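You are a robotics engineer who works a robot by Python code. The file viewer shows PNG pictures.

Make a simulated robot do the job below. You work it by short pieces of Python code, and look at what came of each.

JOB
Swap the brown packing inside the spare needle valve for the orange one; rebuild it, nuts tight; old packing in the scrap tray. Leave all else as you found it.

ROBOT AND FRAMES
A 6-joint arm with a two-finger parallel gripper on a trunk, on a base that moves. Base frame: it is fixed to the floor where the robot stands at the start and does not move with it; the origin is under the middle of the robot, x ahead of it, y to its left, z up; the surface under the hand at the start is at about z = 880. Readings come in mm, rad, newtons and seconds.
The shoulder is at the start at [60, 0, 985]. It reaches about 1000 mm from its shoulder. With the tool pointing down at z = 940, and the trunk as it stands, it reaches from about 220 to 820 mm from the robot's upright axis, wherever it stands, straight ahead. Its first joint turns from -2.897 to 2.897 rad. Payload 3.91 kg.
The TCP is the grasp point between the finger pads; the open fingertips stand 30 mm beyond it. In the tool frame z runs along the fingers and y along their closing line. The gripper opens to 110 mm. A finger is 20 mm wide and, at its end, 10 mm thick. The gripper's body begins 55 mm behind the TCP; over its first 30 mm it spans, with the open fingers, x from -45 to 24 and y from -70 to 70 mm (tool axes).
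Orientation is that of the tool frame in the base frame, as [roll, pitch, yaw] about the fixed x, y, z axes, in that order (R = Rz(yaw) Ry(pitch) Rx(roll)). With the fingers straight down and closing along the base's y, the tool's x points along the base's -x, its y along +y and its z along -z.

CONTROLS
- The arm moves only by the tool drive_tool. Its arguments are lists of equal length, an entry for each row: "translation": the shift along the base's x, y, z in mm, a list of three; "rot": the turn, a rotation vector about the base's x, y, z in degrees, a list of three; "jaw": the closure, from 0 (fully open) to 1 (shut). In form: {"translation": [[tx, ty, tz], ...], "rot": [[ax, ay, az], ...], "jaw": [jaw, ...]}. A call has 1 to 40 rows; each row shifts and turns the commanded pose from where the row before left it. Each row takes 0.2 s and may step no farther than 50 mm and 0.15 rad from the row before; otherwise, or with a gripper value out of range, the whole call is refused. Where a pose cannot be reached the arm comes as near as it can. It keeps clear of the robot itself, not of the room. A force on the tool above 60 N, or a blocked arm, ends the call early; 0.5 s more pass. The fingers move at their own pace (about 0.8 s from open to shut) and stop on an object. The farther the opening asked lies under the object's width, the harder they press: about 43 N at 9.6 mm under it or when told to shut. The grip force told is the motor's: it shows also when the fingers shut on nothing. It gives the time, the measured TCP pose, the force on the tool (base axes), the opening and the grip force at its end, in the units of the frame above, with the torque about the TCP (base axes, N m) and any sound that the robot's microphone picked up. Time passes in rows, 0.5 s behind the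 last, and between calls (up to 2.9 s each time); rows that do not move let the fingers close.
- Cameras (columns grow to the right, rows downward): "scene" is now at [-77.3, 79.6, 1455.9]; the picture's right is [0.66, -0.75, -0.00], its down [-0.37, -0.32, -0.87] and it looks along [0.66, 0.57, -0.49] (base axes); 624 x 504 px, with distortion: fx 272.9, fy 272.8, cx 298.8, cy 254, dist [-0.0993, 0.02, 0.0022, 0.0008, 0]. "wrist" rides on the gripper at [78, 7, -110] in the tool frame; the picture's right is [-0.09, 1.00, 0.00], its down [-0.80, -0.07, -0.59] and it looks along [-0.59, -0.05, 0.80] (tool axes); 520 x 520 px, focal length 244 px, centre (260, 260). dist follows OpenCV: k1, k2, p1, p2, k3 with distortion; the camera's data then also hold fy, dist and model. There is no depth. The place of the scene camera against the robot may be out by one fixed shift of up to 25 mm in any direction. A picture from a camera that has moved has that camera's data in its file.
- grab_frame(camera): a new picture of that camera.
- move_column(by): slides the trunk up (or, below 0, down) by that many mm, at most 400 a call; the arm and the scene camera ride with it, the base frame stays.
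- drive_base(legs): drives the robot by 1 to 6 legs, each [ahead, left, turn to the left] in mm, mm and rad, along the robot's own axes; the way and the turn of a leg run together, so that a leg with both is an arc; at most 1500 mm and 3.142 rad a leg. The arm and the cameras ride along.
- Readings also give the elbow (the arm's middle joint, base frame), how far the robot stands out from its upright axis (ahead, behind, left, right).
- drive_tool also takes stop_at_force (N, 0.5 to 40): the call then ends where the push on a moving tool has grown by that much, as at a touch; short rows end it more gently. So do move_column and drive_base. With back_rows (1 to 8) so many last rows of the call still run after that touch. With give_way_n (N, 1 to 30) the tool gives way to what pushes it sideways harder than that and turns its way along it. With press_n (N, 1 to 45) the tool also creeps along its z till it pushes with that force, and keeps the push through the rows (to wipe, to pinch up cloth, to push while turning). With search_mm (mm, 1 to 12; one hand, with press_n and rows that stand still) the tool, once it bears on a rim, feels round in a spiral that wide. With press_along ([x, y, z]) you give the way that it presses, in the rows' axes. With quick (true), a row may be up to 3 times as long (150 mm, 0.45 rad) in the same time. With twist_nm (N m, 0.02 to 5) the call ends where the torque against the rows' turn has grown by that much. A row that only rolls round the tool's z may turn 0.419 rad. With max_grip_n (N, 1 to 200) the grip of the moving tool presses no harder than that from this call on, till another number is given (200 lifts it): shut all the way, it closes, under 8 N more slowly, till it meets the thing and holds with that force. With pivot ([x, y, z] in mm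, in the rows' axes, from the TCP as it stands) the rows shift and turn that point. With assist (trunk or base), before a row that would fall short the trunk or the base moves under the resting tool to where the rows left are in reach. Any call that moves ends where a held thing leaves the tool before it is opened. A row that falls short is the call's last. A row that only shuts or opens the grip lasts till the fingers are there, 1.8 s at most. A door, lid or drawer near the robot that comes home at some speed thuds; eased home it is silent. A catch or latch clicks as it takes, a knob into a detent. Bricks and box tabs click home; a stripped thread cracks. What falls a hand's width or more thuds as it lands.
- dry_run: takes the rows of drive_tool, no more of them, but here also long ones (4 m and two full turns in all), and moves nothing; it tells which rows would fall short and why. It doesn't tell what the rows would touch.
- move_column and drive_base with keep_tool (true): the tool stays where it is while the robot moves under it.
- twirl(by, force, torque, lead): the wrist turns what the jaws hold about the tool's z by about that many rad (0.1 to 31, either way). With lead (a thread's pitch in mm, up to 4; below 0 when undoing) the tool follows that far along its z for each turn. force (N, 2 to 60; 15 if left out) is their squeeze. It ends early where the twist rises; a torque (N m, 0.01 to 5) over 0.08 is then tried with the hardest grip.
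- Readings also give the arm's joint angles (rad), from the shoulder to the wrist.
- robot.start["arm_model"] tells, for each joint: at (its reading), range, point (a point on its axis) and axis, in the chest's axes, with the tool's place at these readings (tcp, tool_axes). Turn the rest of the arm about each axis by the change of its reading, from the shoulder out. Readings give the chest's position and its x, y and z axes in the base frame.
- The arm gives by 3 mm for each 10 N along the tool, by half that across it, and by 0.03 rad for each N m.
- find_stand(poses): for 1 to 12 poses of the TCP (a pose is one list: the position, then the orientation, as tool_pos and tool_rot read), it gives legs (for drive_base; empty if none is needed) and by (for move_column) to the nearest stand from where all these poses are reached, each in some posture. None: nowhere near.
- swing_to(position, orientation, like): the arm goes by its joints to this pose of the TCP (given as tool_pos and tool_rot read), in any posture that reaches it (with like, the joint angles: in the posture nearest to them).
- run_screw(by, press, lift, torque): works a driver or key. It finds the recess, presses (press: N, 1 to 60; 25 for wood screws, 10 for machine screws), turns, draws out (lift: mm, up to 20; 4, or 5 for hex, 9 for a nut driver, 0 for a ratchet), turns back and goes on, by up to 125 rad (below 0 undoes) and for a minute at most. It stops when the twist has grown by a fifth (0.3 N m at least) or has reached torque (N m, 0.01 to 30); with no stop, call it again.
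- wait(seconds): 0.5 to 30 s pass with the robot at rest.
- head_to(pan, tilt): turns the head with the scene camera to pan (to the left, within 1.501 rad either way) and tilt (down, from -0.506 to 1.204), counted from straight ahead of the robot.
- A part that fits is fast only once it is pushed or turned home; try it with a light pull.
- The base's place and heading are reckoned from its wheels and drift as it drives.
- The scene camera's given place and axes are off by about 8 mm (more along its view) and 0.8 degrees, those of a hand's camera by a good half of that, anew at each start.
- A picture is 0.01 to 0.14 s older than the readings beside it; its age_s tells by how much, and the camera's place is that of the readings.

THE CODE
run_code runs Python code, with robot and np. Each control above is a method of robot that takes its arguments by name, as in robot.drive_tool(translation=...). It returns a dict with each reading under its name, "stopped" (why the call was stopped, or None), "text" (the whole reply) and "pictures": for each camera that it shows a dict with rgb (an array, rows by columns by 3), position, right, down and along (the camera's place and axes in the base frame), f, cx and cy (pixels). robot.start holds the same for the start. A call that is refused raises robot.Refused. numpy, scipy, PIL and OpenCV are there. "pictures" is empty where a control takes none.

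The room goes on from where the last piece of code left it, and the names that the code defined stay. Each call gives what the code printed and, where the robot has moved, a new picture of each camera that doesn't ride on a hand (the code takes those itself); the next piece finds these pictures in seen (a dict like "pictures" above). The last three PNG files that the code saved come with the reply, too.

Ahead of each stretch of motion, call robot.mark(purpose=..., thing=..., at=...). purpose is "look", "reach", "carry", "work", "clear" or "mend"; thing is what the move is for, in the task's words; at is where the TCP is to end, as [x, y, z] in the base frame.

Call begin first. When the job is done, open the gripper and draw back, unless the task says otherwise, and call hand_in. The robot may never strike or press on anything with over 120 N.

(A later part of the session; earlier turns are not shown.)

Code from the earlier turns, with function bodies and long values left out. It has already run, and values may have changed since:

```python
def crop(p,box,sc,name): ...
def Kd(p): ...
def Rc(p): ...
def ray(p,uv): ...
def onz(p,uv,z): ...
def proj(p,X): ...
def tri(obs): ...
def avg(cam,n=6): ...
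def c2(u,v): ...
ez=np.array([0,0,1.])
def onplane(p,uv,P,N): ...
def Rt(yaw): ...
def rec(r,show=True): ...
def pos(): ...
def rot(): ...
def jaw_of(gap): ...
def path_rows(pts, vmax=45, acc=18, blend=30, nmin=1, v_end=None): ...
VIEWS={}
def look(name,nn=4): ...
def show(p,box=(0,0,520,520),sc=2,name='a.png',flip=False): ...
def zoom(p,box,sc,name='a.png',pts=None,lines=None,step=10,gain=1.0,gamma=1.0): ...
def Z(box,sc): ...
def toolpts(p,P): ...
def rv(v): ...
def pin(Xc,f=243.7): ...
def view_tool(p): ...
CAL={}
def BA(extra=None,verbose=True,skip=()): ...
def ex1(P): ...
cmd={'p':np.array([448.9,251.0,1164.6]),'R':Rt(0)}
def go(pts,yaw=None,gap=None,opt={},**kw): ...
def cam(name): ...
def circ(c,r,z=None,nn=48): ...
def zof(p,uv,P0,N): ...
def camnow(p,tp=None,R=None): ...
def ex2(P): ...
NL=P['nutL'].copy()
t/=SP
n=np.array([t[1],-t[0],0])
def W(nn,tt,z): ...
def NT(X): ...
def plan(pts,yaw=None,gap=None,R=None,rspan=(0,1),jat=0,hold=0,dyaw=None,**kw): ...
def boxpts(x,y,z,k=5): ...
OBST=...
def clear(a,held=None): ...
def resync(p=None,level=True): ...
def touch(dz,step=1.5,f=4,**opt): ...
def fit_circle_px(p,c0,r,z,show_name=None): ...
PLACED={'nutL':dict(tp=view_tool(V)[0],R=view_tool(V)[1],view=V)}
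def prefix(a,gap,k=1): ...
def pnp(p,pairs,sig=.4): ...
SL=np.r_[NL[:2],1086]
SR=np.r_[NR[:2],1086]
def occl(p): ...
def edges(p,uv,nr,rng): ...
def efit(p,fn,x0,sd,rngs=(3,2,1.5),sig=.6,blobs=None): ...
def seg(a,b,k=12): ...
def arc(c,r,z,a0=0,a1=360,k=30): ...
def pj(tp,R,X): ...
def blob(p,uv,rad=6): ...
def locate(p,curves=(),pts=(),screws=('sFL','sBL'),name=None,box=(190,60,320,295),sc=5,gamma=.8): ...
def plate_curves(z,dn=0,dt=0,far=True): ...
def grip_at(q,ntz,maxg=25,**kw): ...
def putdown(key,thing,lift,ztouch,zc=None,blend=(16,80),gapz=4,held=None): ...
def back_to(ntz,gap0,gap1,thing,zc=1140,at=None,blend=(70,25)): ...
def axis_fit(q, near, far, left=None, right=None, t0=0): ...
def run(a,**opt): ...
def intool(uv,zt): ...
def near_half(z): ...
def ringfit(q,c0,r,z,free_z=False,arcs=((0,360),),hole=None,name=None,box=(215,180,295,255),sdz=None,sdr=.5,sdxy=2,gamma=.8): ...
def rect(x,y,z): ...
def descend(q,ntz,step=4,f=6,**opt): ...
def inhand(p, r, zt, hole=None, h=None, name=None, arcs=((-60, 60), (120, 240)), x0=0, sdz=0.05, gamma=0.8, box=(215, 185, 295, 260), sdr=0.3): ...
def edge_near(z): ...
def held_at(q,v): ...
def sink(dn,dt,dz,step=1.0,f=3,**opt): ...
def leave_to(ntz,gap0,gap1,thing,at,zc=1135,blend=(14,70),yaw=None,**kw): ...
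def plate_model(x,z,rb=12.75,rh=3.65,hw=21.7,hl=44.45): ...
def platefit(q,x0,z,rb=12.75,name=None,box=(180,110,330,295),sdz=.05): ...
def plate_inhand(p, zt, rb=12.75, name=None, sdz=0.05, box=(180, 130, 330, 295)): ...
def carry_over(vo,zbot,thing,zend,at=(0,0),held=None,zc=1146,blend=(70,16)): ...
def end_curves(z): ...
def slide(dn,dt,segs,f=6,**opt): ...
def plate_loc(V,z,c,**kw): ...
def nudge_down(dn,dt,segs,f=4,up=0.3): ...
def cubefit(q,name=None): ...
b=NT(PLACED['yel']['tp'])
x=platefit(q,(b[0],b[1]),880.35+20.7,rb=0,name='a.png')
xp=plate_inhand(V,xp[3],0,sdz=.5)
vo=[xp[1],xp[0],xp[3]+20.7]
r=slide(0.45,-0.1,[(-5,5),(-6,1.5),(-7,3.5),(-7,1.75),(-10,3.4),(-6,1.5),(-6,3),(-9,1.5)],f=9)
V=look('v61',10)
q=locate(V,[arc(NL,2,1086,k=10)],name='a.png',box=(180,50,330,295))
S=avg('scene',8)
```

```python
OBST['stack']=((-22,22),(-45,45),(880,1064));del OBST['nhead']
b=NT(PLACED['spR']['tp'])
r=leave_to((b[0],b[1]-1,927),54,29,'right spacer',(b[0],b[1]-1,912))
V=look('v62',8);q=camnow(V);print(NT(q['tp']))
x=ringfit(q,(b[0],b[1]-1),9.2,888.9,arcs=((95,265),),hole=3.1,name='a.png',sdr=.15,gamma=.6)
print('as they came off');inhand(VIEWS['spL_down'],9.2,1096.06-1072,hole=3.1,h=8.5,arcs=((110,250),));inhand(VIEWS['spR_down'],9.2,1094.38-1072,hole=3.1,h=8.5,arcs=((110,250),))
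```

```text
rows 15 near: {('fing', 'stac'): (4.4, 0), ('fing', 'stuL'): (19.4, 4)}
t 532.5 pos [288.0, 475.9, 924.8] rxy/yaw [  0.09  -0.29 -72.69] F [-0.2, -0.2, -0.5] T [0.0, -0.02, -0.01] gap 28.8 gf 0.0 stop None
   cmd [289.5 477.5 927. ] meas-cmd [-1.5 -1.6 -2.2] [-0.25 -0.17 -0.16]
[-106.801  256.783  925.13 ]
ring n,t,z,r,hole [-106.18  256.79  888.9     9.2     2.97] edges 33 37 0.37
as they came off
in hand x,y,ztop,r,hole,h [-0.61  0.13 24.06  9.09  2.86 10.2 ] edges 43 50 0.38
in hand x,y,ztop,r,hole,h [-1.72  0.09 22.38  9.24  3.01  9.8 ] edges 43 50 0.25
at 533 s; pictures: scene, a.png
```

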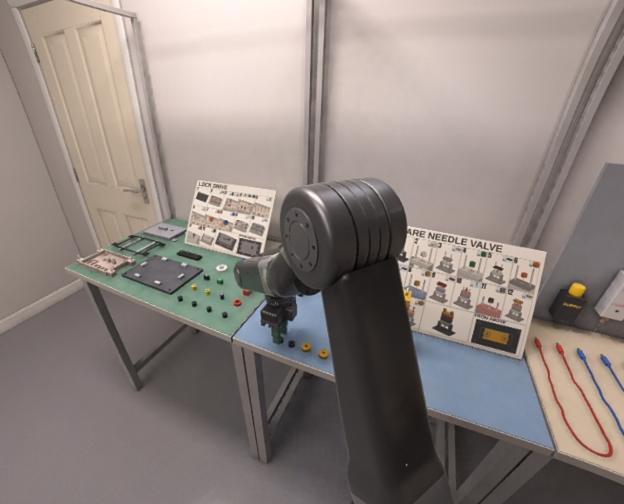

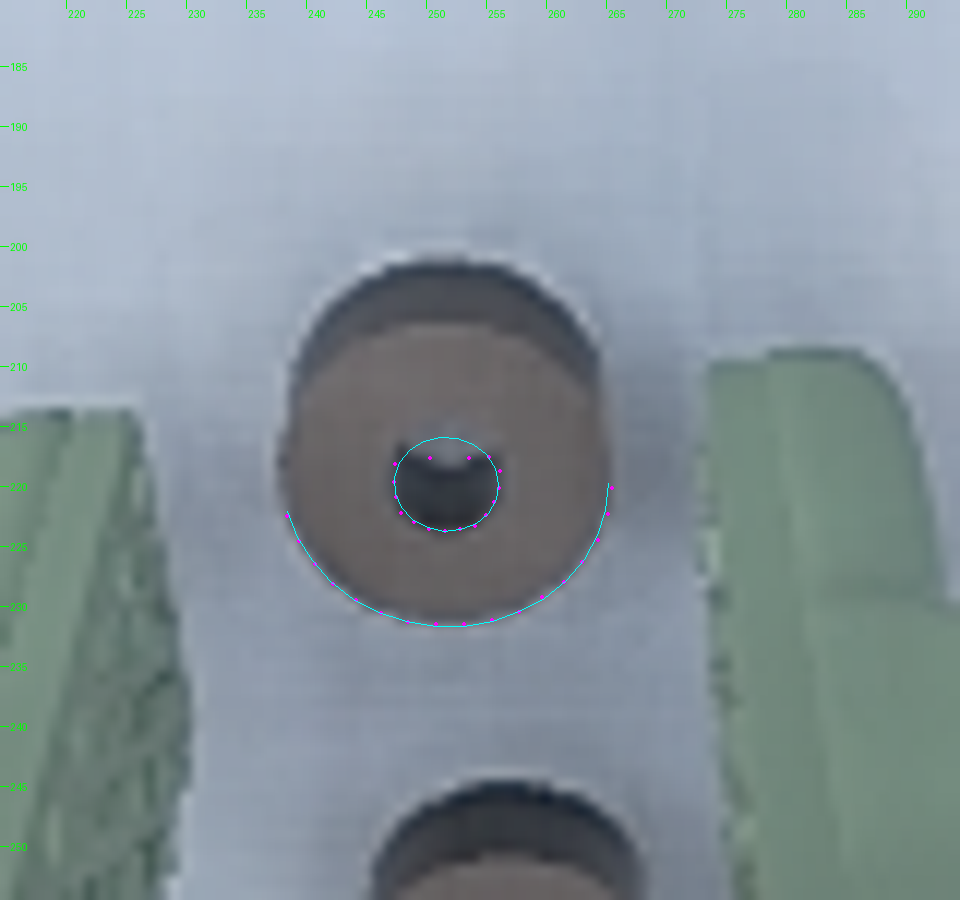

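```python
def spacer_inhand(V,zt,name=None):
    def A(x,rr,z,a0,a1,k):
        a=np.radians(np.linspace(a0,a1,k));return pin((np.c_[x[0]+rr*np.cos(a),x[1]+rr*np.sin(a),np.full(k,z)]-CAL['hp'])@CAL['hR'])
    fn=lambda x:[A(x,x[2],zt,115,245,16),A(x,x[2],zt+8.5,-55,55,14),A(x,x[3],zt,90,270,10)]
    x,I=efit(V,fn,[0,0,9.3,3.1],[2,1,.4,.3],rngs=(3,2,1.5));print('spacer x,y,r,hole',x.round(2),I['n'],I['rms'])
    if name: zoom(V,(220,195,285,255),12,name,pts=I['E'],lines=I['L'],step=5,gamma=.6)
    return x
spacer_inhand(VIEWS['spL_down'],1096.06-1072);spacer_inhand(VIEWS['spR_down'],1094.38-1072)
r=grip_at(q,(x[0]-.2,x[1]+.3,912.3),maxg=25)
V=look('spR_regrip',10);q=camnow(V);print(NT(q['tp']))
zt=q['tp'][2]-888.9;xs=spacer_inhand(V,zt,'b.png')
assert 16<r['finger_gap']<20
vo=np.array([xs[0],xs[1],zt+8.5]);MEAN=np.array([.5,-.2])
r=carry_over(vo,1091,'right spacer',1063.5,at=(0,-33.8),held=boxpts((-9,9),(-9,9),(24,33),4),zc=1142)
V=look('v63',10)
YC=[seg(W(-22.0,44.4,1063.5),W(-22.0,-10,1063.5),16),seg(W(21.3,44.4,1063.5),W(21.3,-10,1063.5),16)]
q=locate(V,[arc(NL,2,1086,k=12)],screws=('sFL','sBL'),name='a.png',box=(180,20,330,275));print(held_at(q,vo),'cmd',NT(cmd['p']))
zoom(V,(220,195,285,255),12,'c.png',step=5,gamma=.6,lines=[proj(q,circ(SR,2)),proj(q,circ(SR,2.95,1083))])
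```

```text
spacer x,y,r,hole [-0.21  0.16  9.39  3.08] 37 0.18
spacer x,y,r,hole [-1.42  0.1   9.47  3.13] 38 0.18
t 534.5 pos [289.6, 478.0, 914.9] rxy/yaw [ -0.03  -0.34 -72.63] F [-0.5, -0.1, -0.6] T [0.0, 0.02, 0.03] gap 18.0 gf 24.4 stop None
   cmd [289.8 477.9 914.2] meas-cmd [-0.2  0.1  0.7] [-0.34 -0.07 -0.11]
[-104.79   257.93   914.205]
spacer x,y,r,hole [0.7  0.08 9.49 3.11] 36 0.25
rows 15 near: {('fing', 'stuL'): (26.0, 11), ('fing', 'stuR'): (12.9, 14), ('held', 'stac'): (27.8, 14), ('held', 'stuL'): (25.6, 11), ('held', 'stuR'): (5.8, 14)}
t 538.0 pos [477.4, 226.2, 1122.5] rxy/yaw [  0.03  -0.11 -72.63] F [-0.5, 0.0, -0.5] T [0.02, 0.02, 0.02] gap 18.0 gf 23.7 stop None
   cmd [ 476.8  230.3 1124.8] meas-cmd [ 0.6 -4.1 -2.3] [-0.1  -0.07 -0.11]
tool n,t,z [  -1.83  -36.74 1123.02] corr [-0.8  1.1 -0.3] [-0.01  0.03 -0.02] edges 12 12 0.24 pts [ 0.2 -0.1 -0.3  0.1] tilt [-0.16 -0.09 -0.12]
[  -1.72   -36.15  1089.214] cmd [  -0.584  -34.298 1124.805]
at 538 s; pictures: scene, b.png, a.png, c.png
```

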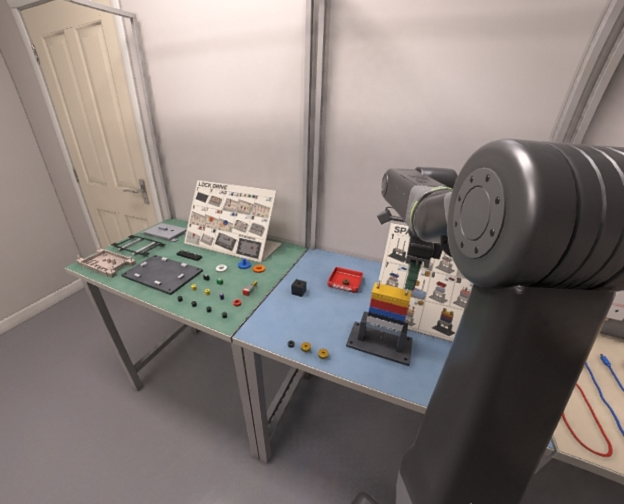

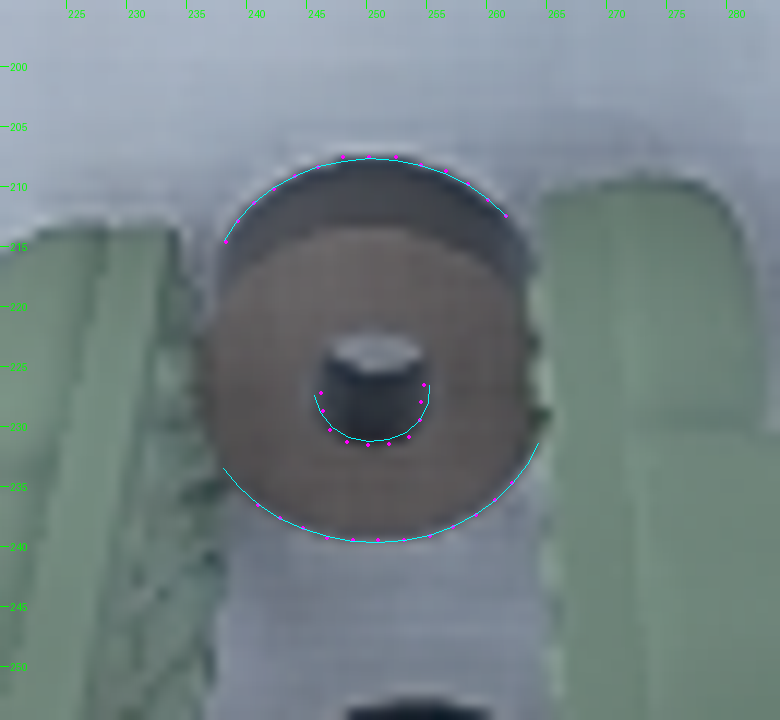

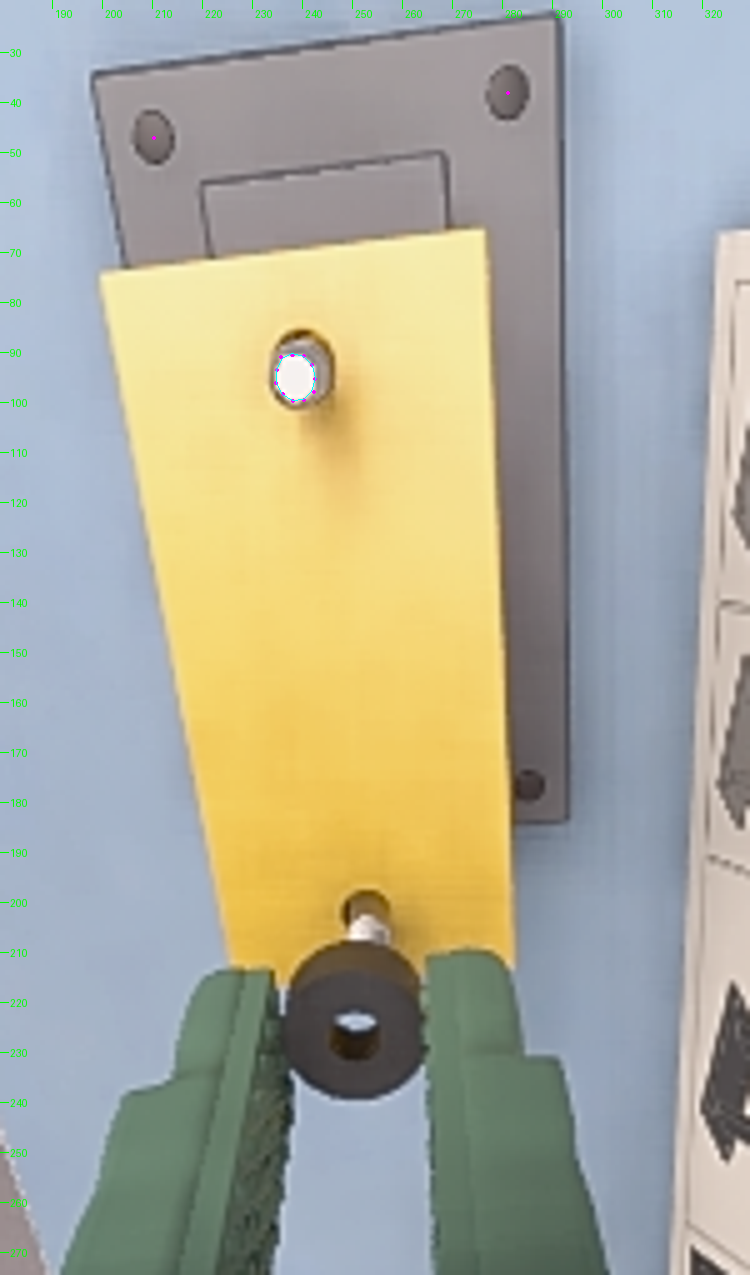

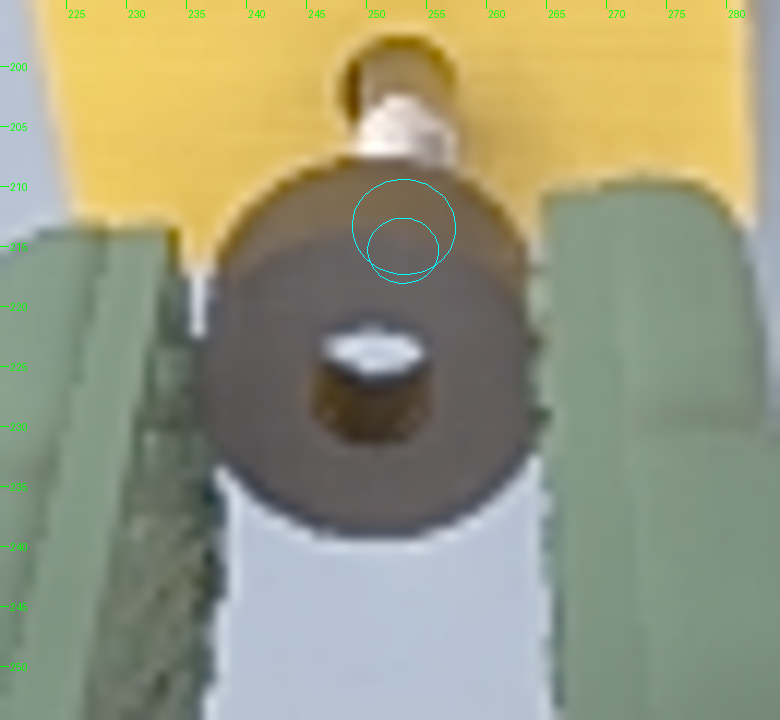

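```python
r=go([cmd['p']+1.1*n+1.7*t-0.8*ez],acc=3)
V=look('v64',10)
q=locate(V,[arc(NL,2,1086,k=12)]);hh=held_at(q,vo);print(hh,'cmd',NT(cmd['p']))
zoom(V,(220,195,285,255),12,'c.png',step=5,gamma=.6,lines=[proj(q,circ(SR,2)),proj(q,circ(SR,2.95,1083))])
```

```text
t 538.7 pos [478.0, 230.0, 1122.7] rxy/yaw [ -0.09  -0.06 -72.74] F [-0.1, 0.1, -0.7] T [0.0, -0.01, 0.03] gap 18.0 gf 24.0 stop None
   cmd [ 477.3  232.3 1124. ] meas-cmd [ 0.7 -2.3 -1.3] [-0.08  0.07 -0.22]
tool n,t,z [  -0.53  -34.22 1121.87] corr [-1.2  0.5 -0.2] [-0.   -0.03 -0.  ] edges 12 12 0.24 pts [ 0.2 -0.  -0.1  0. ] tilt [-0.12  0.01 -0.17]
[  -0.465  -33.59  1088.063] cmd [   0.516  -32.598 1124.005]
at 539 s; pictures: scene, c.png
```

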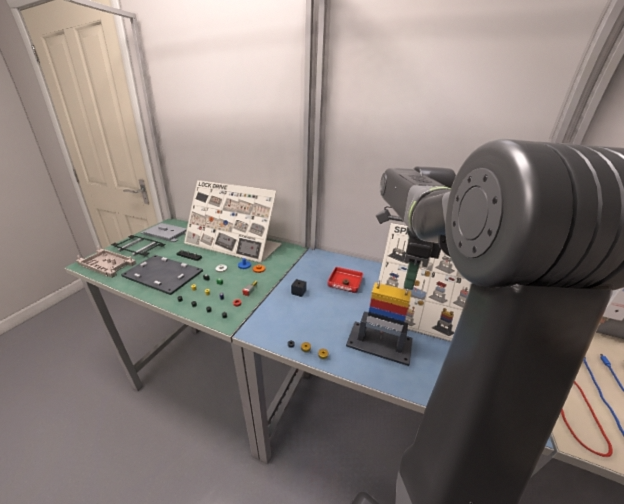

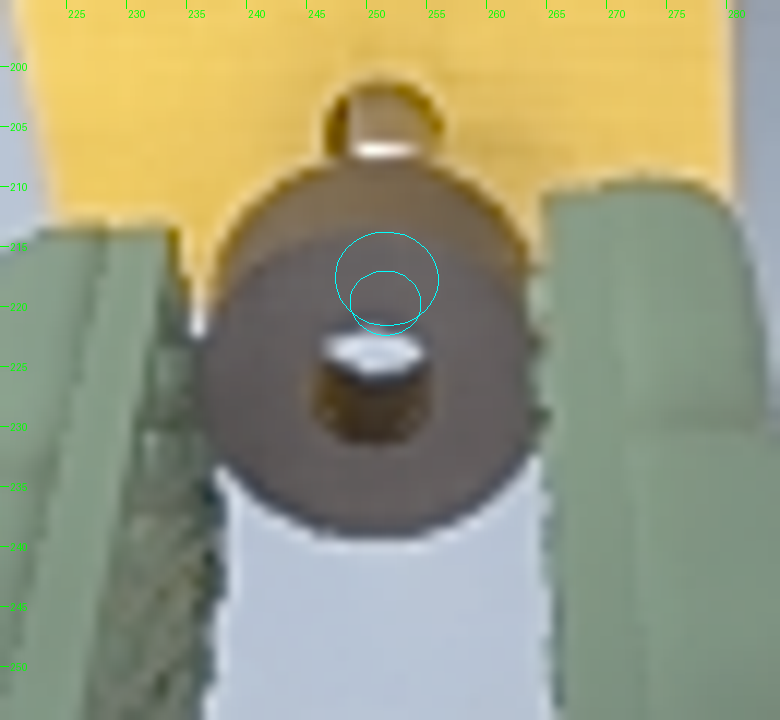

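```python
r=slide(0.1,-0.35,[(-6,1.5),(-8,2.7),(-6,1.5),(-4,2),(-6,1.5)],f=7)
V=look('v65',10)
q=locate(V,[arc(NL,2,1086,k=12)]);hh=held_at(q,vo);print(hh,'cmd',NT(cmd['p']))
zoom(V,(220,195,285,255),12,'c.png',step=5,gamma=.6,lines=[proj(q,circ(SR,2))])
```

```text
t 541.9 pos [479.5, 229.6, 1103.7] rxy/yaw [  0.03  -0.17 -72.74] F [0.2, -0.5, 2.7] T [-0.05, 0.02, 0.0] gap 18.0 gf 23.8 stop stopped in row 14: the force on the tool changed by as much as was asked; the commanded pose now lies on the row's line, as far along as the tool got
   rows 17 at [   1.4  -35.8 1103.9]
tool n,t,z [   0.04  -34.81 1103.8 ] corr [-1.6  0.5 -0.1] [0.   0.08 0.02] edges 9 12 0.16 pts [ 0.  -0.  -0.2  0. ] tilt [-0.17 -0.06 -0.17]
[   0.125  -34.222 1069.994] cmd [   0.616  -32.948 1103.127]
at 542 s; pictures: scene, c.png
```

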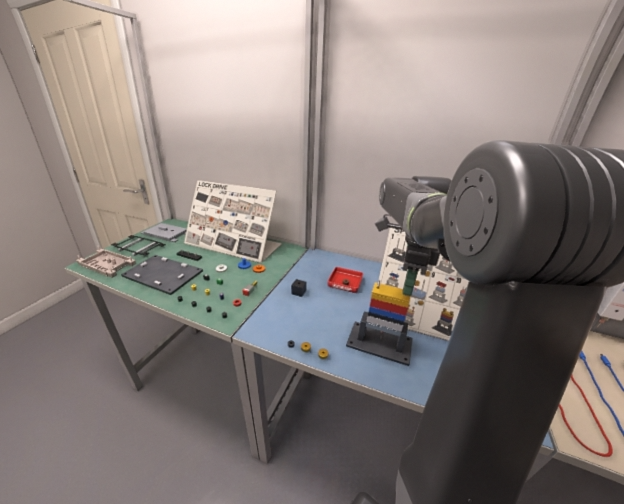

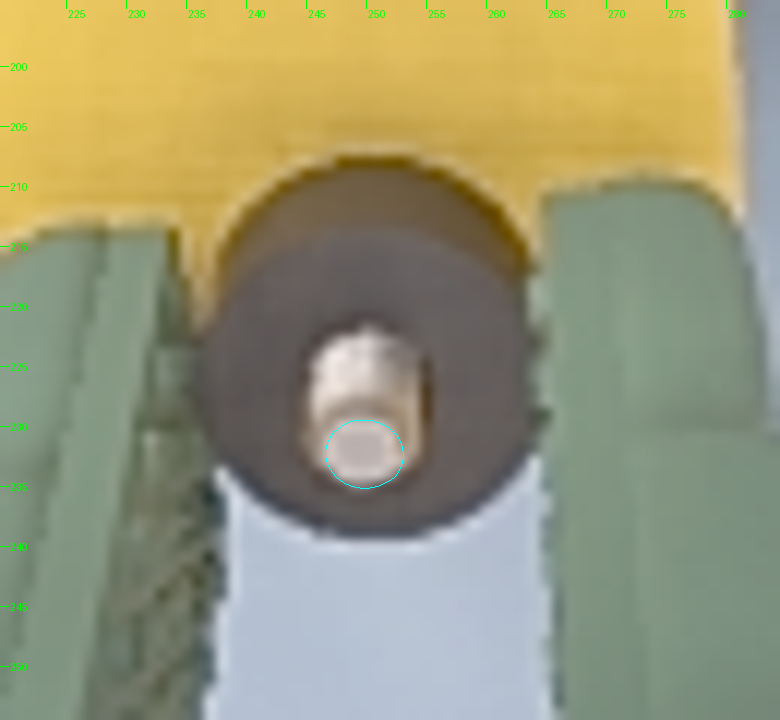

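```python
r=run(dict(translation=[(-0.25*n+0.45*t).tolist()]*2,rot=[[0,0,0]]*2,jaw=[1.0]*2))
r=slide(0,0,[(-12,1.5)],f=7)
V=look('v66',10)
q=locate(V,[arc(NL,2,1086,k=12)]);hh=held_at(q,vo);print(hh,'cmd',NT(cmd['p']))
zoom(V,(220,195,285,255),12,'c.png',step=5,gamma=.6,lines=[proj(q,circ(SR,2))])
```

```text
t 542.4 pos [479.1, 229.7, 1103.7] rxy/yaw [  0.03  -0.17 -72.74] F [1.2, -2.8, 1.6] T [-0.08, -0.05, 0.0] gap 18.0 gf 23.9 stop None
   cmd [ 476.7  232.7 1103.1] meas-cmd [ 2.4 -3.   0.6] [-0.15 -0.08 -0.22]
t 543.8 pos [479.0, 229.9, 1103.7] rxy/yaw [  0.15  -0.63 -72.69] F [1.6, -3.6, 2.3] T [-0.11, -0.01, 0.02] gap 18.0 gf 23.6 stop stopped in row 4: the force on the tool changed by as much as was asked; the commanded pose now lies on the row's line, as far along as the tool got
   rows 8 at [   0.6  -36.  1103.5]
tool n,t,z [  -0.03  -35.51 1103.4 ] corr [-0.7  0.2 -0.1] [ 0.28  0.2  -0.  ] edges 8 12 0.54 pts [ 0.1 -0.2 -0.3  0. ] tilt [-0.3  -0.17 -0.2 ]
[   0.098  -35.015 1069.589] cmd [   0.116  -32.048 1102.81 ]
at 544 s; pictures: scene, c.png
```

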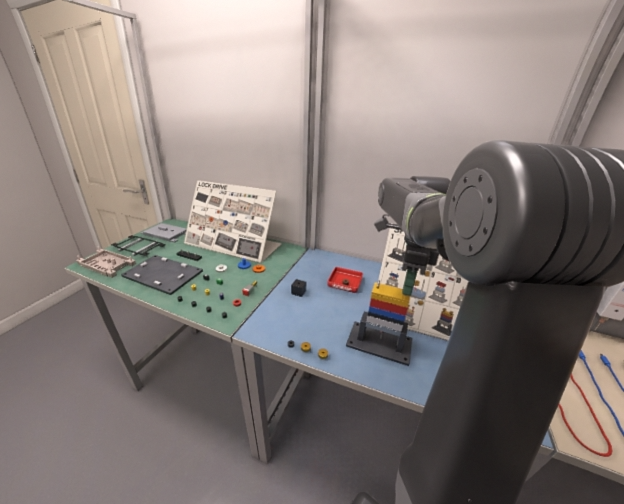

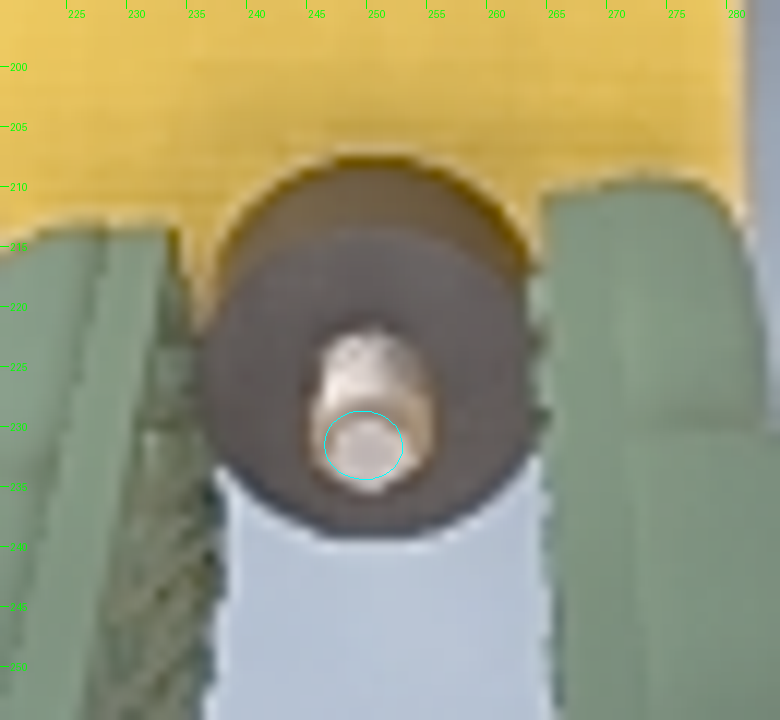

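```python
robot.mark(purpose='work',thing='right spacer',at=W(0,-34.5,1097).tolist())
rows=[-0.6*t,-0.5*t,-0.3*t,0.6*t,0*t,0*t]
r=robot.drive_tool(translation=[v.tolist() for v in rows],rot=[[0,0,0]]*len(rows),jaw=[1.0]*len(rows),press_n=3);rec(r);print(r['text'])
cmd['p']=cmd['p']+np.sum(rows,0)
V=look('v67',10)
q=locate(V,[arc(NL,2,1086,k=12)]);hh=held_at(q,vo);print(hh,'cmd',NT(cmd['p']))
zoom(V,(220,195,285,255),12,'c.png',step=5,gamma=.6,lines=[proj(q,circ(SR,2))])
```

```text
t 545.1 pos [479.1, 229.7, 1103.7] rxy/yaw [ -0.09  -0.34 -72.63] F [0.3, -4.1, 3.6] T [-0.13, -0.03, 0.02] gap 18.0 gf 23.8 stop None
t: 545.1
tool_pos: [479.1, 229.7, 1103.7]
tool_rot: [-3.14, 0.006, 1.874]
contact_force: [0.3, -4.1, 3.6]
mean force: [0.09, -3.68, 2.26]
torque: [-0.13, -0.03, 0.02]
finger_gap: 18.0
finger_force: 23.8
joint angles: [-0.641, 0.398, 0.0, 1.29, -0.002, 1.456, 1.909]
elbow: [156.9, 74.4, 1401.6]
joints allow a turn about the tool's z of: [1.047, -4.887]
trunk travel left (down, up): [-400.0, 140.0]
robot x, y, heading: [0.0, 0.5, 0.005]
stands out: [539.0, 280.0, 332.0, 280.0]
chest position: [0.4, -0.8, 984.3]
chest axes: [[1.0, -0.0001, -0.0005], [0.0001, 1.0, -0.0002], [0.0005, 0.0002, 1.0]]
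head pan, tilt: [0.716, 0.506]
tool n,t,z [  -0.22  -34.5  1104.05] corr [-1.8  1.  -0.2] [ 0.08  0.01 -0.  ] edges 12 12 0.2 pts [ 0.2 -0.1 -0.2 -0. ] tilt [-0.22 -0.04 -0.16]
[  -0.146  -33.934 1070.244] cmd [   0.116  -32.848 1102.81 ]
at 545 s; pictures: scene, c.png
```

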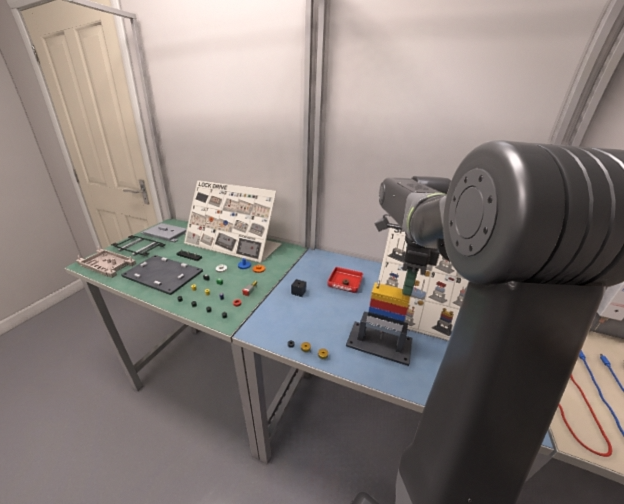

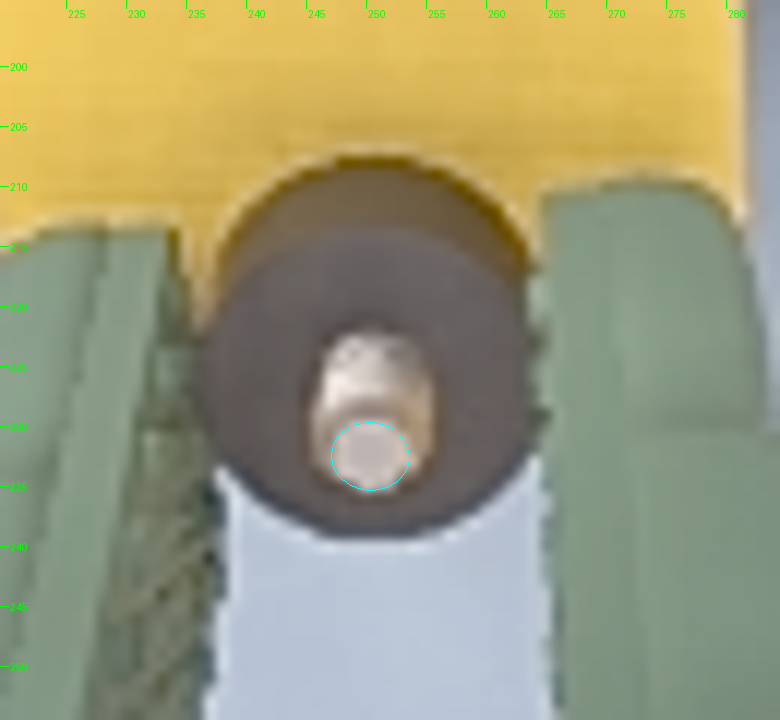

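```python
robot.mark(purpose='mend',thing='right spacer',at=W(0,-34.5,1097).tolist())
r=run(dict(translation=[(-1.2*t-0.1*n+1.0*ez).tolist(),[0,0,0],[0,0,0],[0,0,0]],rot=[[0,0,0]]*4,jaw=[1.0]*4))
mf=np.array(r['mean force']);print('mean force n,t,z',mf@n,mf@t,mf[2])
V=look('v68',10)
q=locate(V,[arc(NL,2,1086,k=12)]);hh=held_at(q,vo);print(hh,'cmd',NT(cmd['p']))
zoom(V,(235,212,265,242),24,'c.png',step=5,gamma=.6)
```

```text
t 546.0 pos [479.0, 229.6, 1103.7] rxy/yaw [  0.03   0.   -72.69] F [-0.2, -1.0, 2.0] T [-0.01, -0.01, -0.01] gap 18.0 gf 24.1 stop None
   cmd [ 477.3  230.7 1103.8] meas-cmd [ 1.7 -1.1 -0.1] [ 0.01 -0.03 -0.17]
mean force n,t,z 0.3676889749296643 -1.5625635403768938 1.45
tool n,t,z [  -0.33  -34.65 1103.63] corr [-0.9  0.3 -0.2] [-0.01  0.   -0.01] edges 12 12 0.18 pts [ 0.1 -0.1 -0.1  0.1] tilt [-0.03 -0.02 -0.19]
[  -0.238  -33.974 1069.828] cmd [   0.016  -34.048 1103.81 ]
at 546 s; pictures: scene, c.png
```

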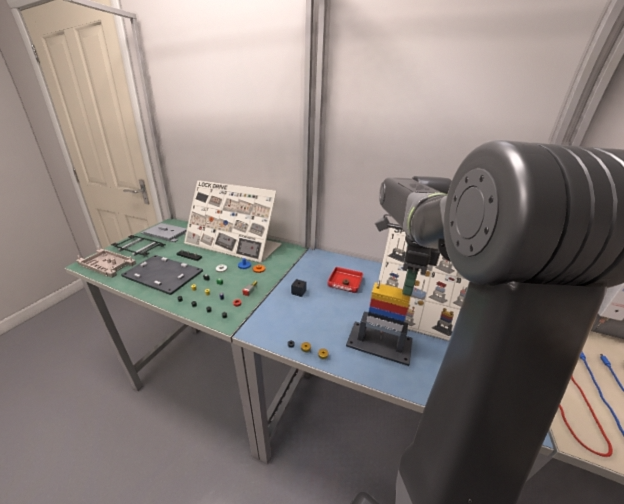

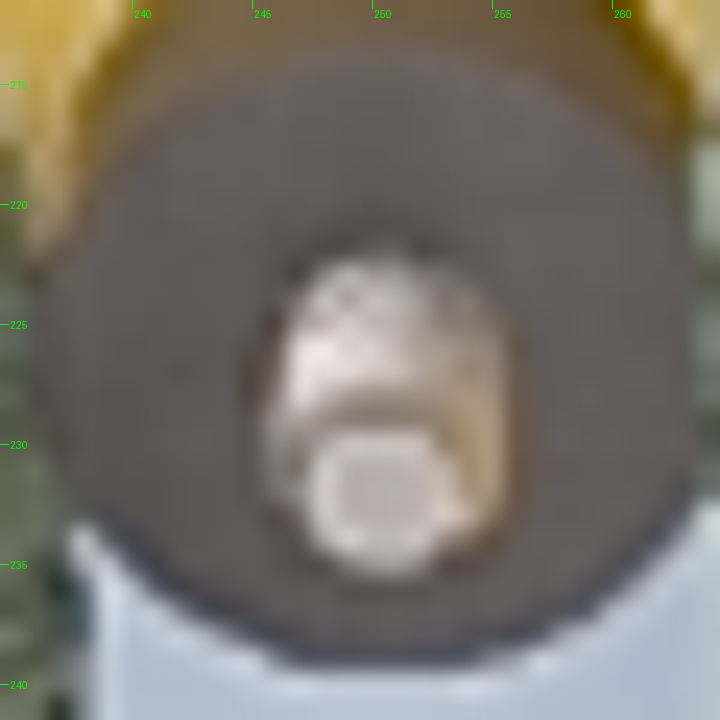

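```python
r=run(dict(translation=[(-0.55*t+0.13*n).tolist()]*3+[[0,0,0]]*3,rot=[[0,0,0]]*6,jaw=[1.0]*6))
mf=np.array(r['mean force']);print('mean force n,t,z',mf@n,mf@t,mf[2])
V=look('v69',10)
q=locate(V,[arc(NL,2,1086,k=12)]);hh=held_at(q,vo);print(hh,'cmd',NT(cmd['p']))
zoom(V,(235,212,265,242),24,'c.png',step=5,gamma=.6)
```

```text
t 547.3 pos [479.6, 228.7, 1102.2] rxy/yaw [ -0.03   0.   -72.69] F [-1.5, 0.9, 0.4] T [-0.03, 0.02, 0.05] gap 18.0 gf 24.0 stop None
   cmd [ 478.1  229.3 1103.8] meas-cmd [ 1.5 -0.6 -1.6] [-0.01  0.03 -0.17]
mean force n,t,z -0.2530878169502369 0.7611481832806036 -0.05
tool n,t,z [   0.07  -35.74 1102.61] corr [-1.3  0.1 -0.2] [-0.03  0.02 -0.01] edges 12 12 0.11 pts [ 0.1 -0.1 -0.1  0.1] tilt [ 0.01  0.06 -0.18]
[   0.123  -35.03  1068.81 ] cmd [   0.406  -35.698 1103.81 ]
at 547 s; pictures: scene, c.png
```

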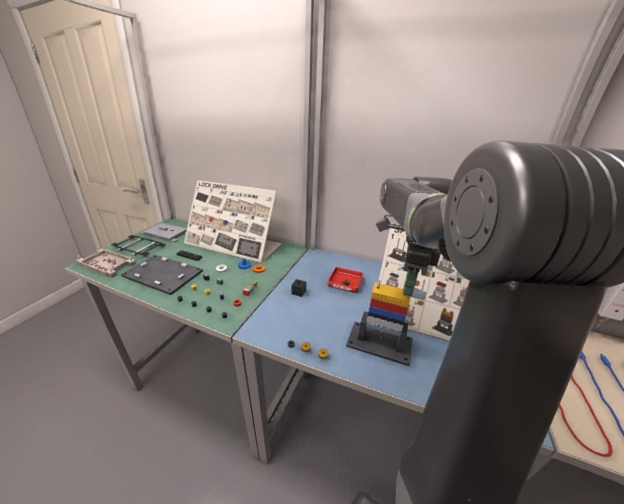

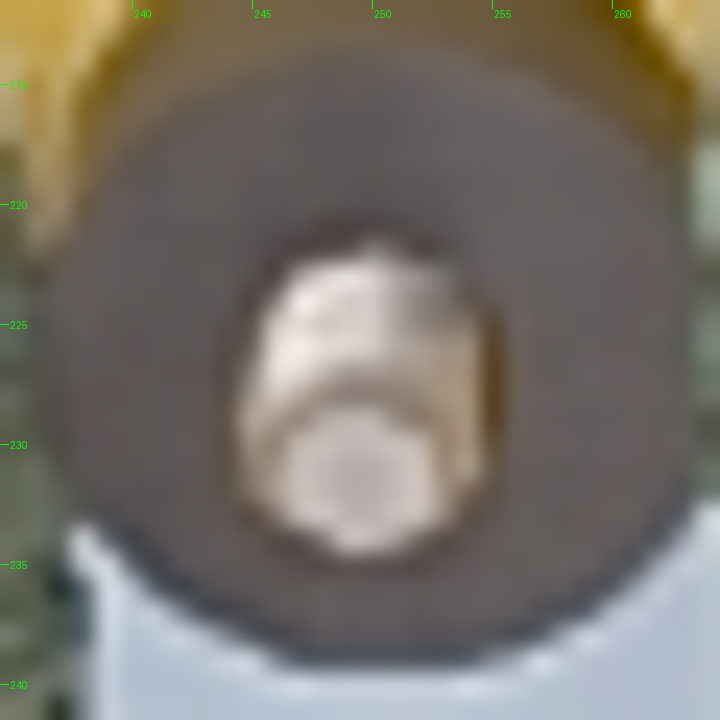

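```python
robot.mark(purpose='carry',thing='right spacer',at=W(0,-35.2,1096).tolist())
r=slide(-0.1,0.3,[(-12,1.5)],f=7)
V=look('v70',10)
q=locate(V,[arc(NL,2,1086,k=12)]);hh=held_at(q,vo);print(hh,'cmd',NT(cmd['p']))
zoom(V,(220,195,285,255),12,'c.png',step=5,gamma=.6,lines=[proj(q,circ(SR,2))])
zoom(VIEWS['spR_grip'],(220,195,285,255),12,'b.png',step=5,gamma=.6)
```

```text
t 549.5 pos [478.3, 228.0, 1096.0] rxy/yaw [  0.03   0.   -72.69] F [0.5, 0.3, 2.3] T [-0.03, -0.02, -0.01] gap 18.0 gf 24.1 stop stopped in row 8: the force on the tool changed by as much as was asked; the commanded pose now lies on the row's line, as far along as the tool got
   rows 8 at [   0.2  -36.7 1096.3]
tool n,t,z [  -0.02  -35.84 1096.02] corr [-0.5  0.7 -0.3] [-0.04  0.01  0.04] edges 12 12 0.15 pts [ 0.1  0.1 -0.2 -0.1] tilt [-0.02 -0.08 -0.13]
[   0.106  -35.164 1062.215] cmd [   0.306  -35.398 1095.605]
at 550 s; pictures: scene, c.png, b.png
```

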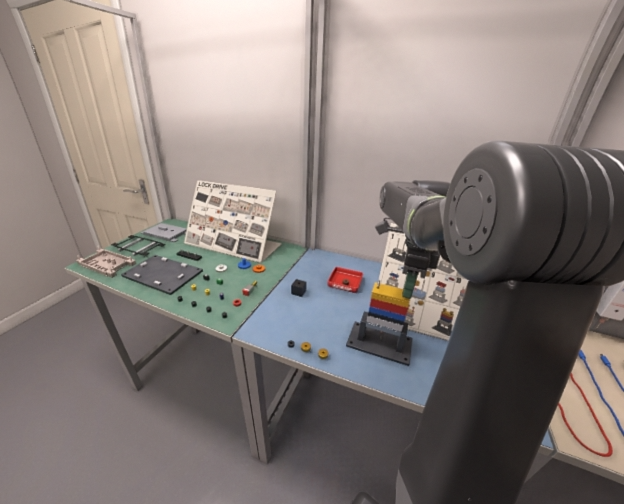

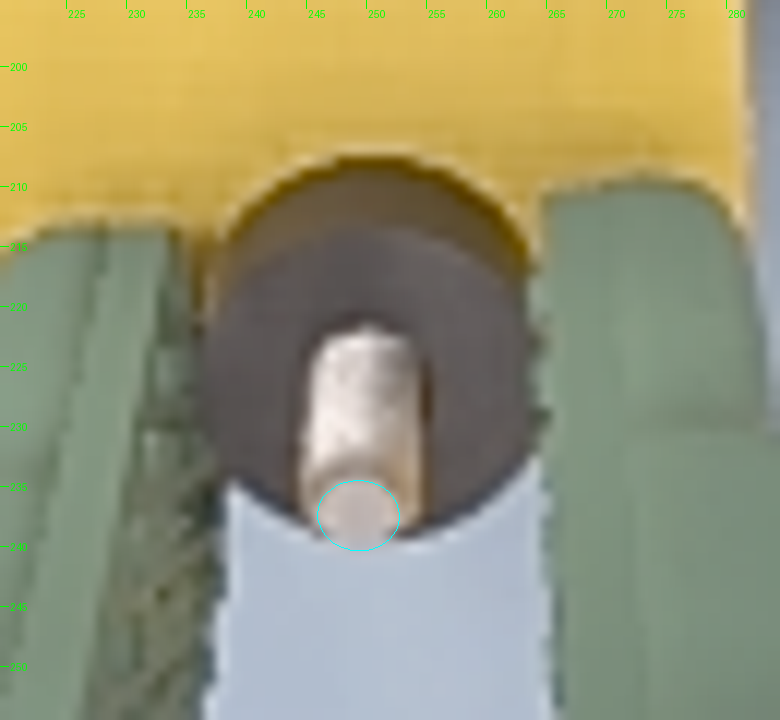

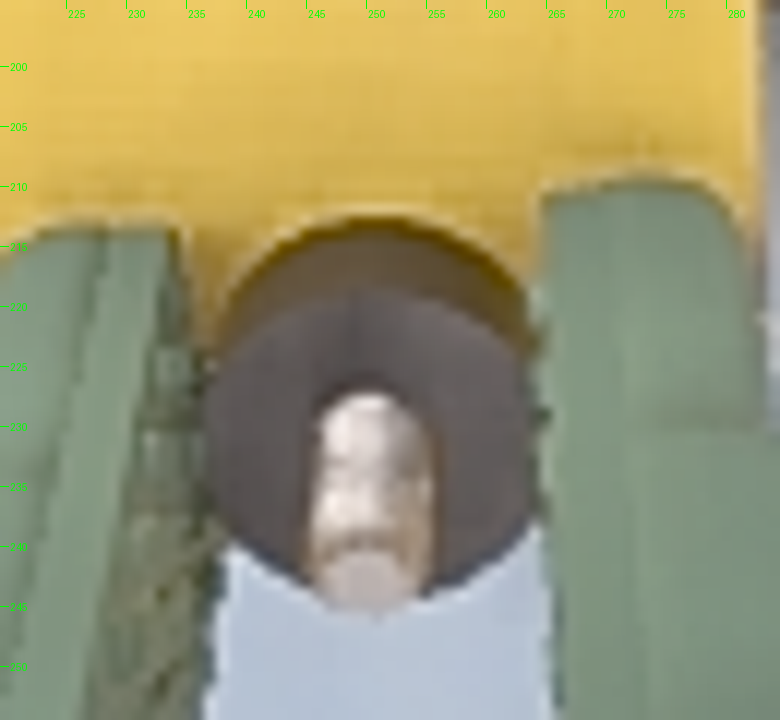

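```python
b=NT(PLACED['spL']['tp'])
r=leave_to((b[0],b[1],927),29,29,'left spacer',(b[0],b[1],912))
V=look('v71',8);q=camnow(V);print(NT(q['tp']))
def spacer_table(q,c0):
    def fn(x):
        c=W(x[0],x[1],0);return [pj(q['tp'],q['tR'],arc(c,x[2],888.9,100,260,18)),pj(q['tp'],q['tR'],arc(c,x[2],880.4,-70,70,16))]
    x,I=efit(q,fn,[c0[0],c0[1],9.4],[2,2,.2],rngs=(4,2.5,1.5));print('spacer',x.round(2),I['n'],I['rms']);zoom(q,(215,180,295,255),10,'a.png',pts=I['E'],lines=I['L'],gamma=.6);return x
x=spacer_table(q,b)
assert abs(x[0]-b[0])<3 and abs(x[1]-b[1])<3
r=grip_at(q,(x[0]-.1,x[1],911.8),maxg=25)
V=look('spL_regrip',10);q=camnow(V);print(NT(q['tp']))
zt=q['tp'][2]-888.9-0.6;xs=spacer_inhand(V,zt,'b.png')
assert 16<r['finger_gap']<20
vo=np.array([xs[0],xs[1],zt+8.5]);MEAN=np.array([0,-.2])
r=carry_over(vo,1091,'left spacer',1063.5,at=(0,33.8),held=boxpts((-9,9),(-9,9),(24,33),4),zc=1142)
V=look('v72',10)
q=locate(V,[seg(W(-22.05,44.6,1063.5),W(-22.05,-20,1063.5),16),seg(W(21.25,44.6,1063.5),W(21.25,20,1063.5),10),seg(W(-22.05,44.6,1063.5),W(21.25,44.6,1063.5),10)],name='c.png',box=(180,90,330,295));print(held_at(q,vo),'cmd',NT(cmd['p']))
```

```text
rows 15 near: {('fing', 'stac'): (1.6, 0), ('fing', 'stuL'): (19.0, 4), ('fing', 'stuR'): (11.2, 1)}
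t 553.3 pos [300.9, 441.6, 926.5] rxy/yaw [ -0.03  -0.11 -72.69] F [-0.4, -0.4, 0.0] T [-0.01, -0.02, -0.03] gap 29.0 gf 0.1 stop None
   cmd [299.2 443.6 927. ] meas-cmd [ 1.7 -2.  -0.5] [-0.12 -0.   -0.17]
[-105.826  220.075  926.974]
spacer [-105.86  222.95    9.39] 34 0.13
t 555.1 pos [299.8, 443.4, 910.9] rxy/yaw [  0.03  -0.17 -72.63] F [-0.3, -0.1, 1.6] T [0.0, 0.0, 0.0] gap 17.9 gf 23.4 stop None
   cmd [298.3 446.3 911.8] meas-cmd [ 1.5 -2.9 -0.9] [-0.15 -0.08 -0.11]
[-105.579  222.783  911.472]
spacer x,y,r,hole [-0.43  0.2   9.4   3.1 ] 37 0.19
rows 13 near: {('fing', 'stac'): (27.5, 12), ('fing', 'stuL'): (11.2, 12), ('held', 'stac'): (24.5, 12), ('held', 'stuL'): (2.5, 12)}
t 558.1 pos [459.4, 293.2, 1121.4] rxy/yaw [ -0.09  -0.11 -72.63] F [-0.1, -0.4, -0.3] T [0.01, -0.02, 0.04] gap 17.9 gf 23.8 stop None
   cmd [ 456.5  296.  1121.5] meas-cmd [ 2.9 -2.8 -0.1] [-0.14  0.05 -0.11]
tool n,t,z [   0.06   31.62 1121.37] corr [-0.9 -0.2 -0.2] [-0.01  0.02 -0.02] edges 21 36 0.33 pts [ 0.1 -0.1 -0.2  0.1] tilt [-0.2   0.05 -0.13]
[   0.206   31.105 1090.894] cmd [  -0.2     34.426 1121.472]
at 558 s; pictures: scene, a.png, b.png, c.png
```

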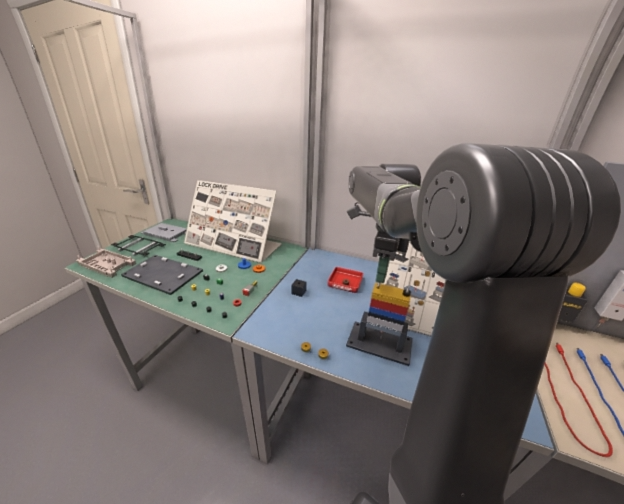

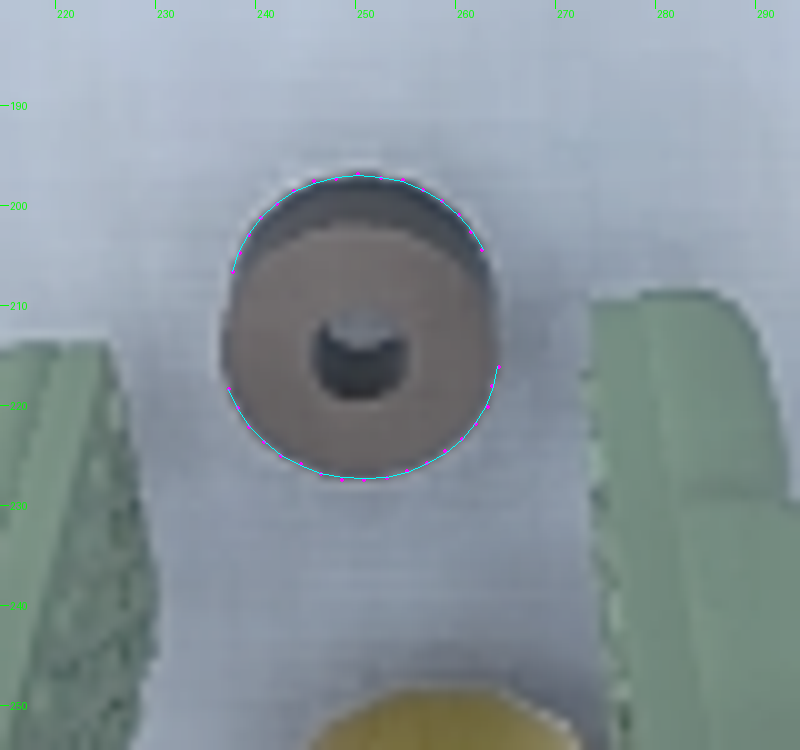

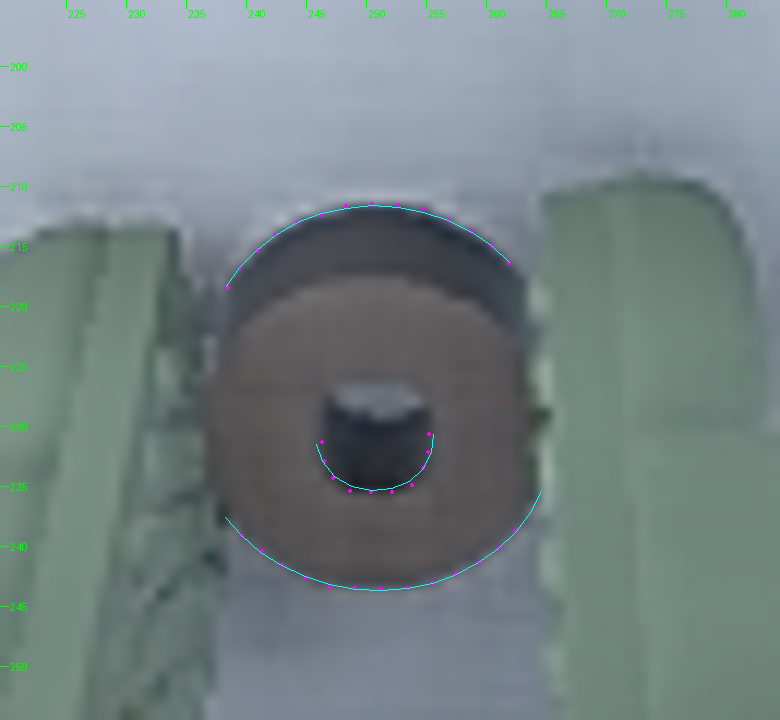

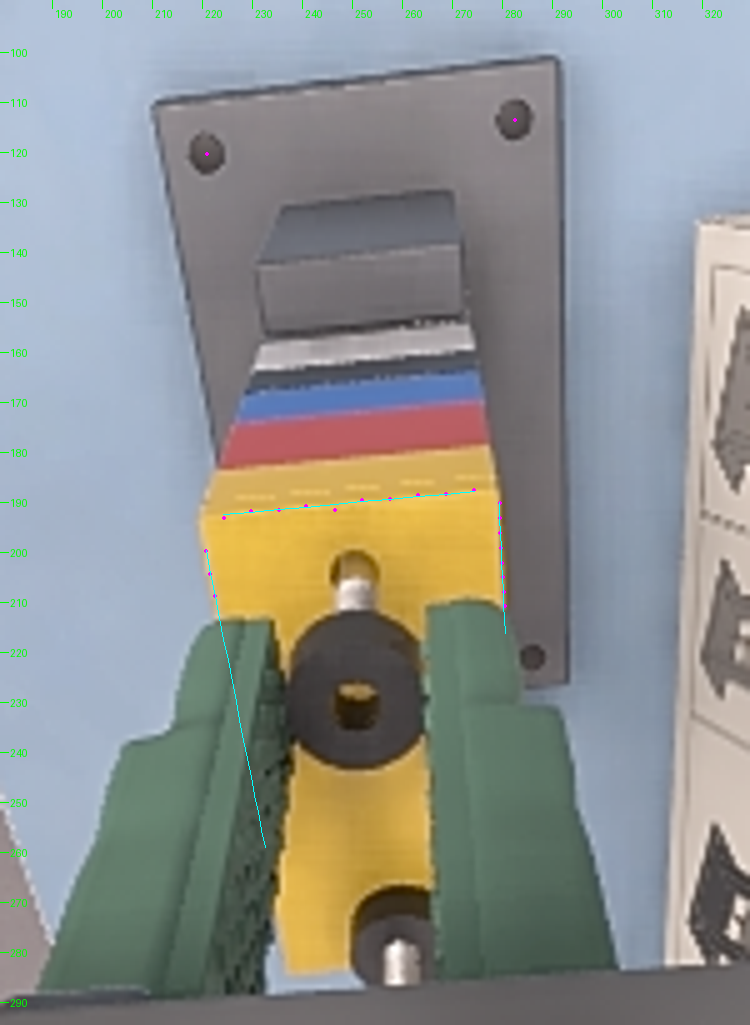

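```python
YL=[seg(W(-22.05,44.6,1063.5),W(-22.05,28,1063.5),8),seg(W(21.25,44.6,1063.5),W(21.25,28,1063.5),8),seg(W(-22.05,44.6,1063.5),W(21.25,44.6,1063.5),10)]
r=go([cmd['p']-0.2*n+1.9*t-2.3*ez],acc=3)
V=look('v73',10)
q=locate(V,YL);hh=held_at(q,vo);print(hh,'cmd',NT(cmd['p']))
zoom(V,(220,195,285,255),12,'c.png',step=5,gamma=.6,lines=[proj(q,circ(SL,2)),proj(q,circ(SL,2.95,1072))])
```

```text
t 559.6 pos [455.6, 295.8, 1120.0] rxy/yaw [ -0.15  -0.11 -72.69] F [-0.8, 0.1, -0.5] T [0.03, -0.01, 0.03] gap 17.9 gf 22.9 stop None
   cmd [ 455.7  297.7 1119.2] meas-cmd [-0.1 -1.9  0.8] [-0.15  0.11 -0.17]
tool n,t,z [  -1.21   34.24 1119.72] corr [-0.2 -0.2 -0.1] [0.01 0.   0.01] edges 23 26 0.38 pts [ 0.2  0.  -0.1 -0.1] tilt [-0.18  0.07 -0.16]
[  -1.073   33.731 1089.251] cmd [  -0.4     36.326 1119.172]
at 560 s; pictures: scene, c.png
```

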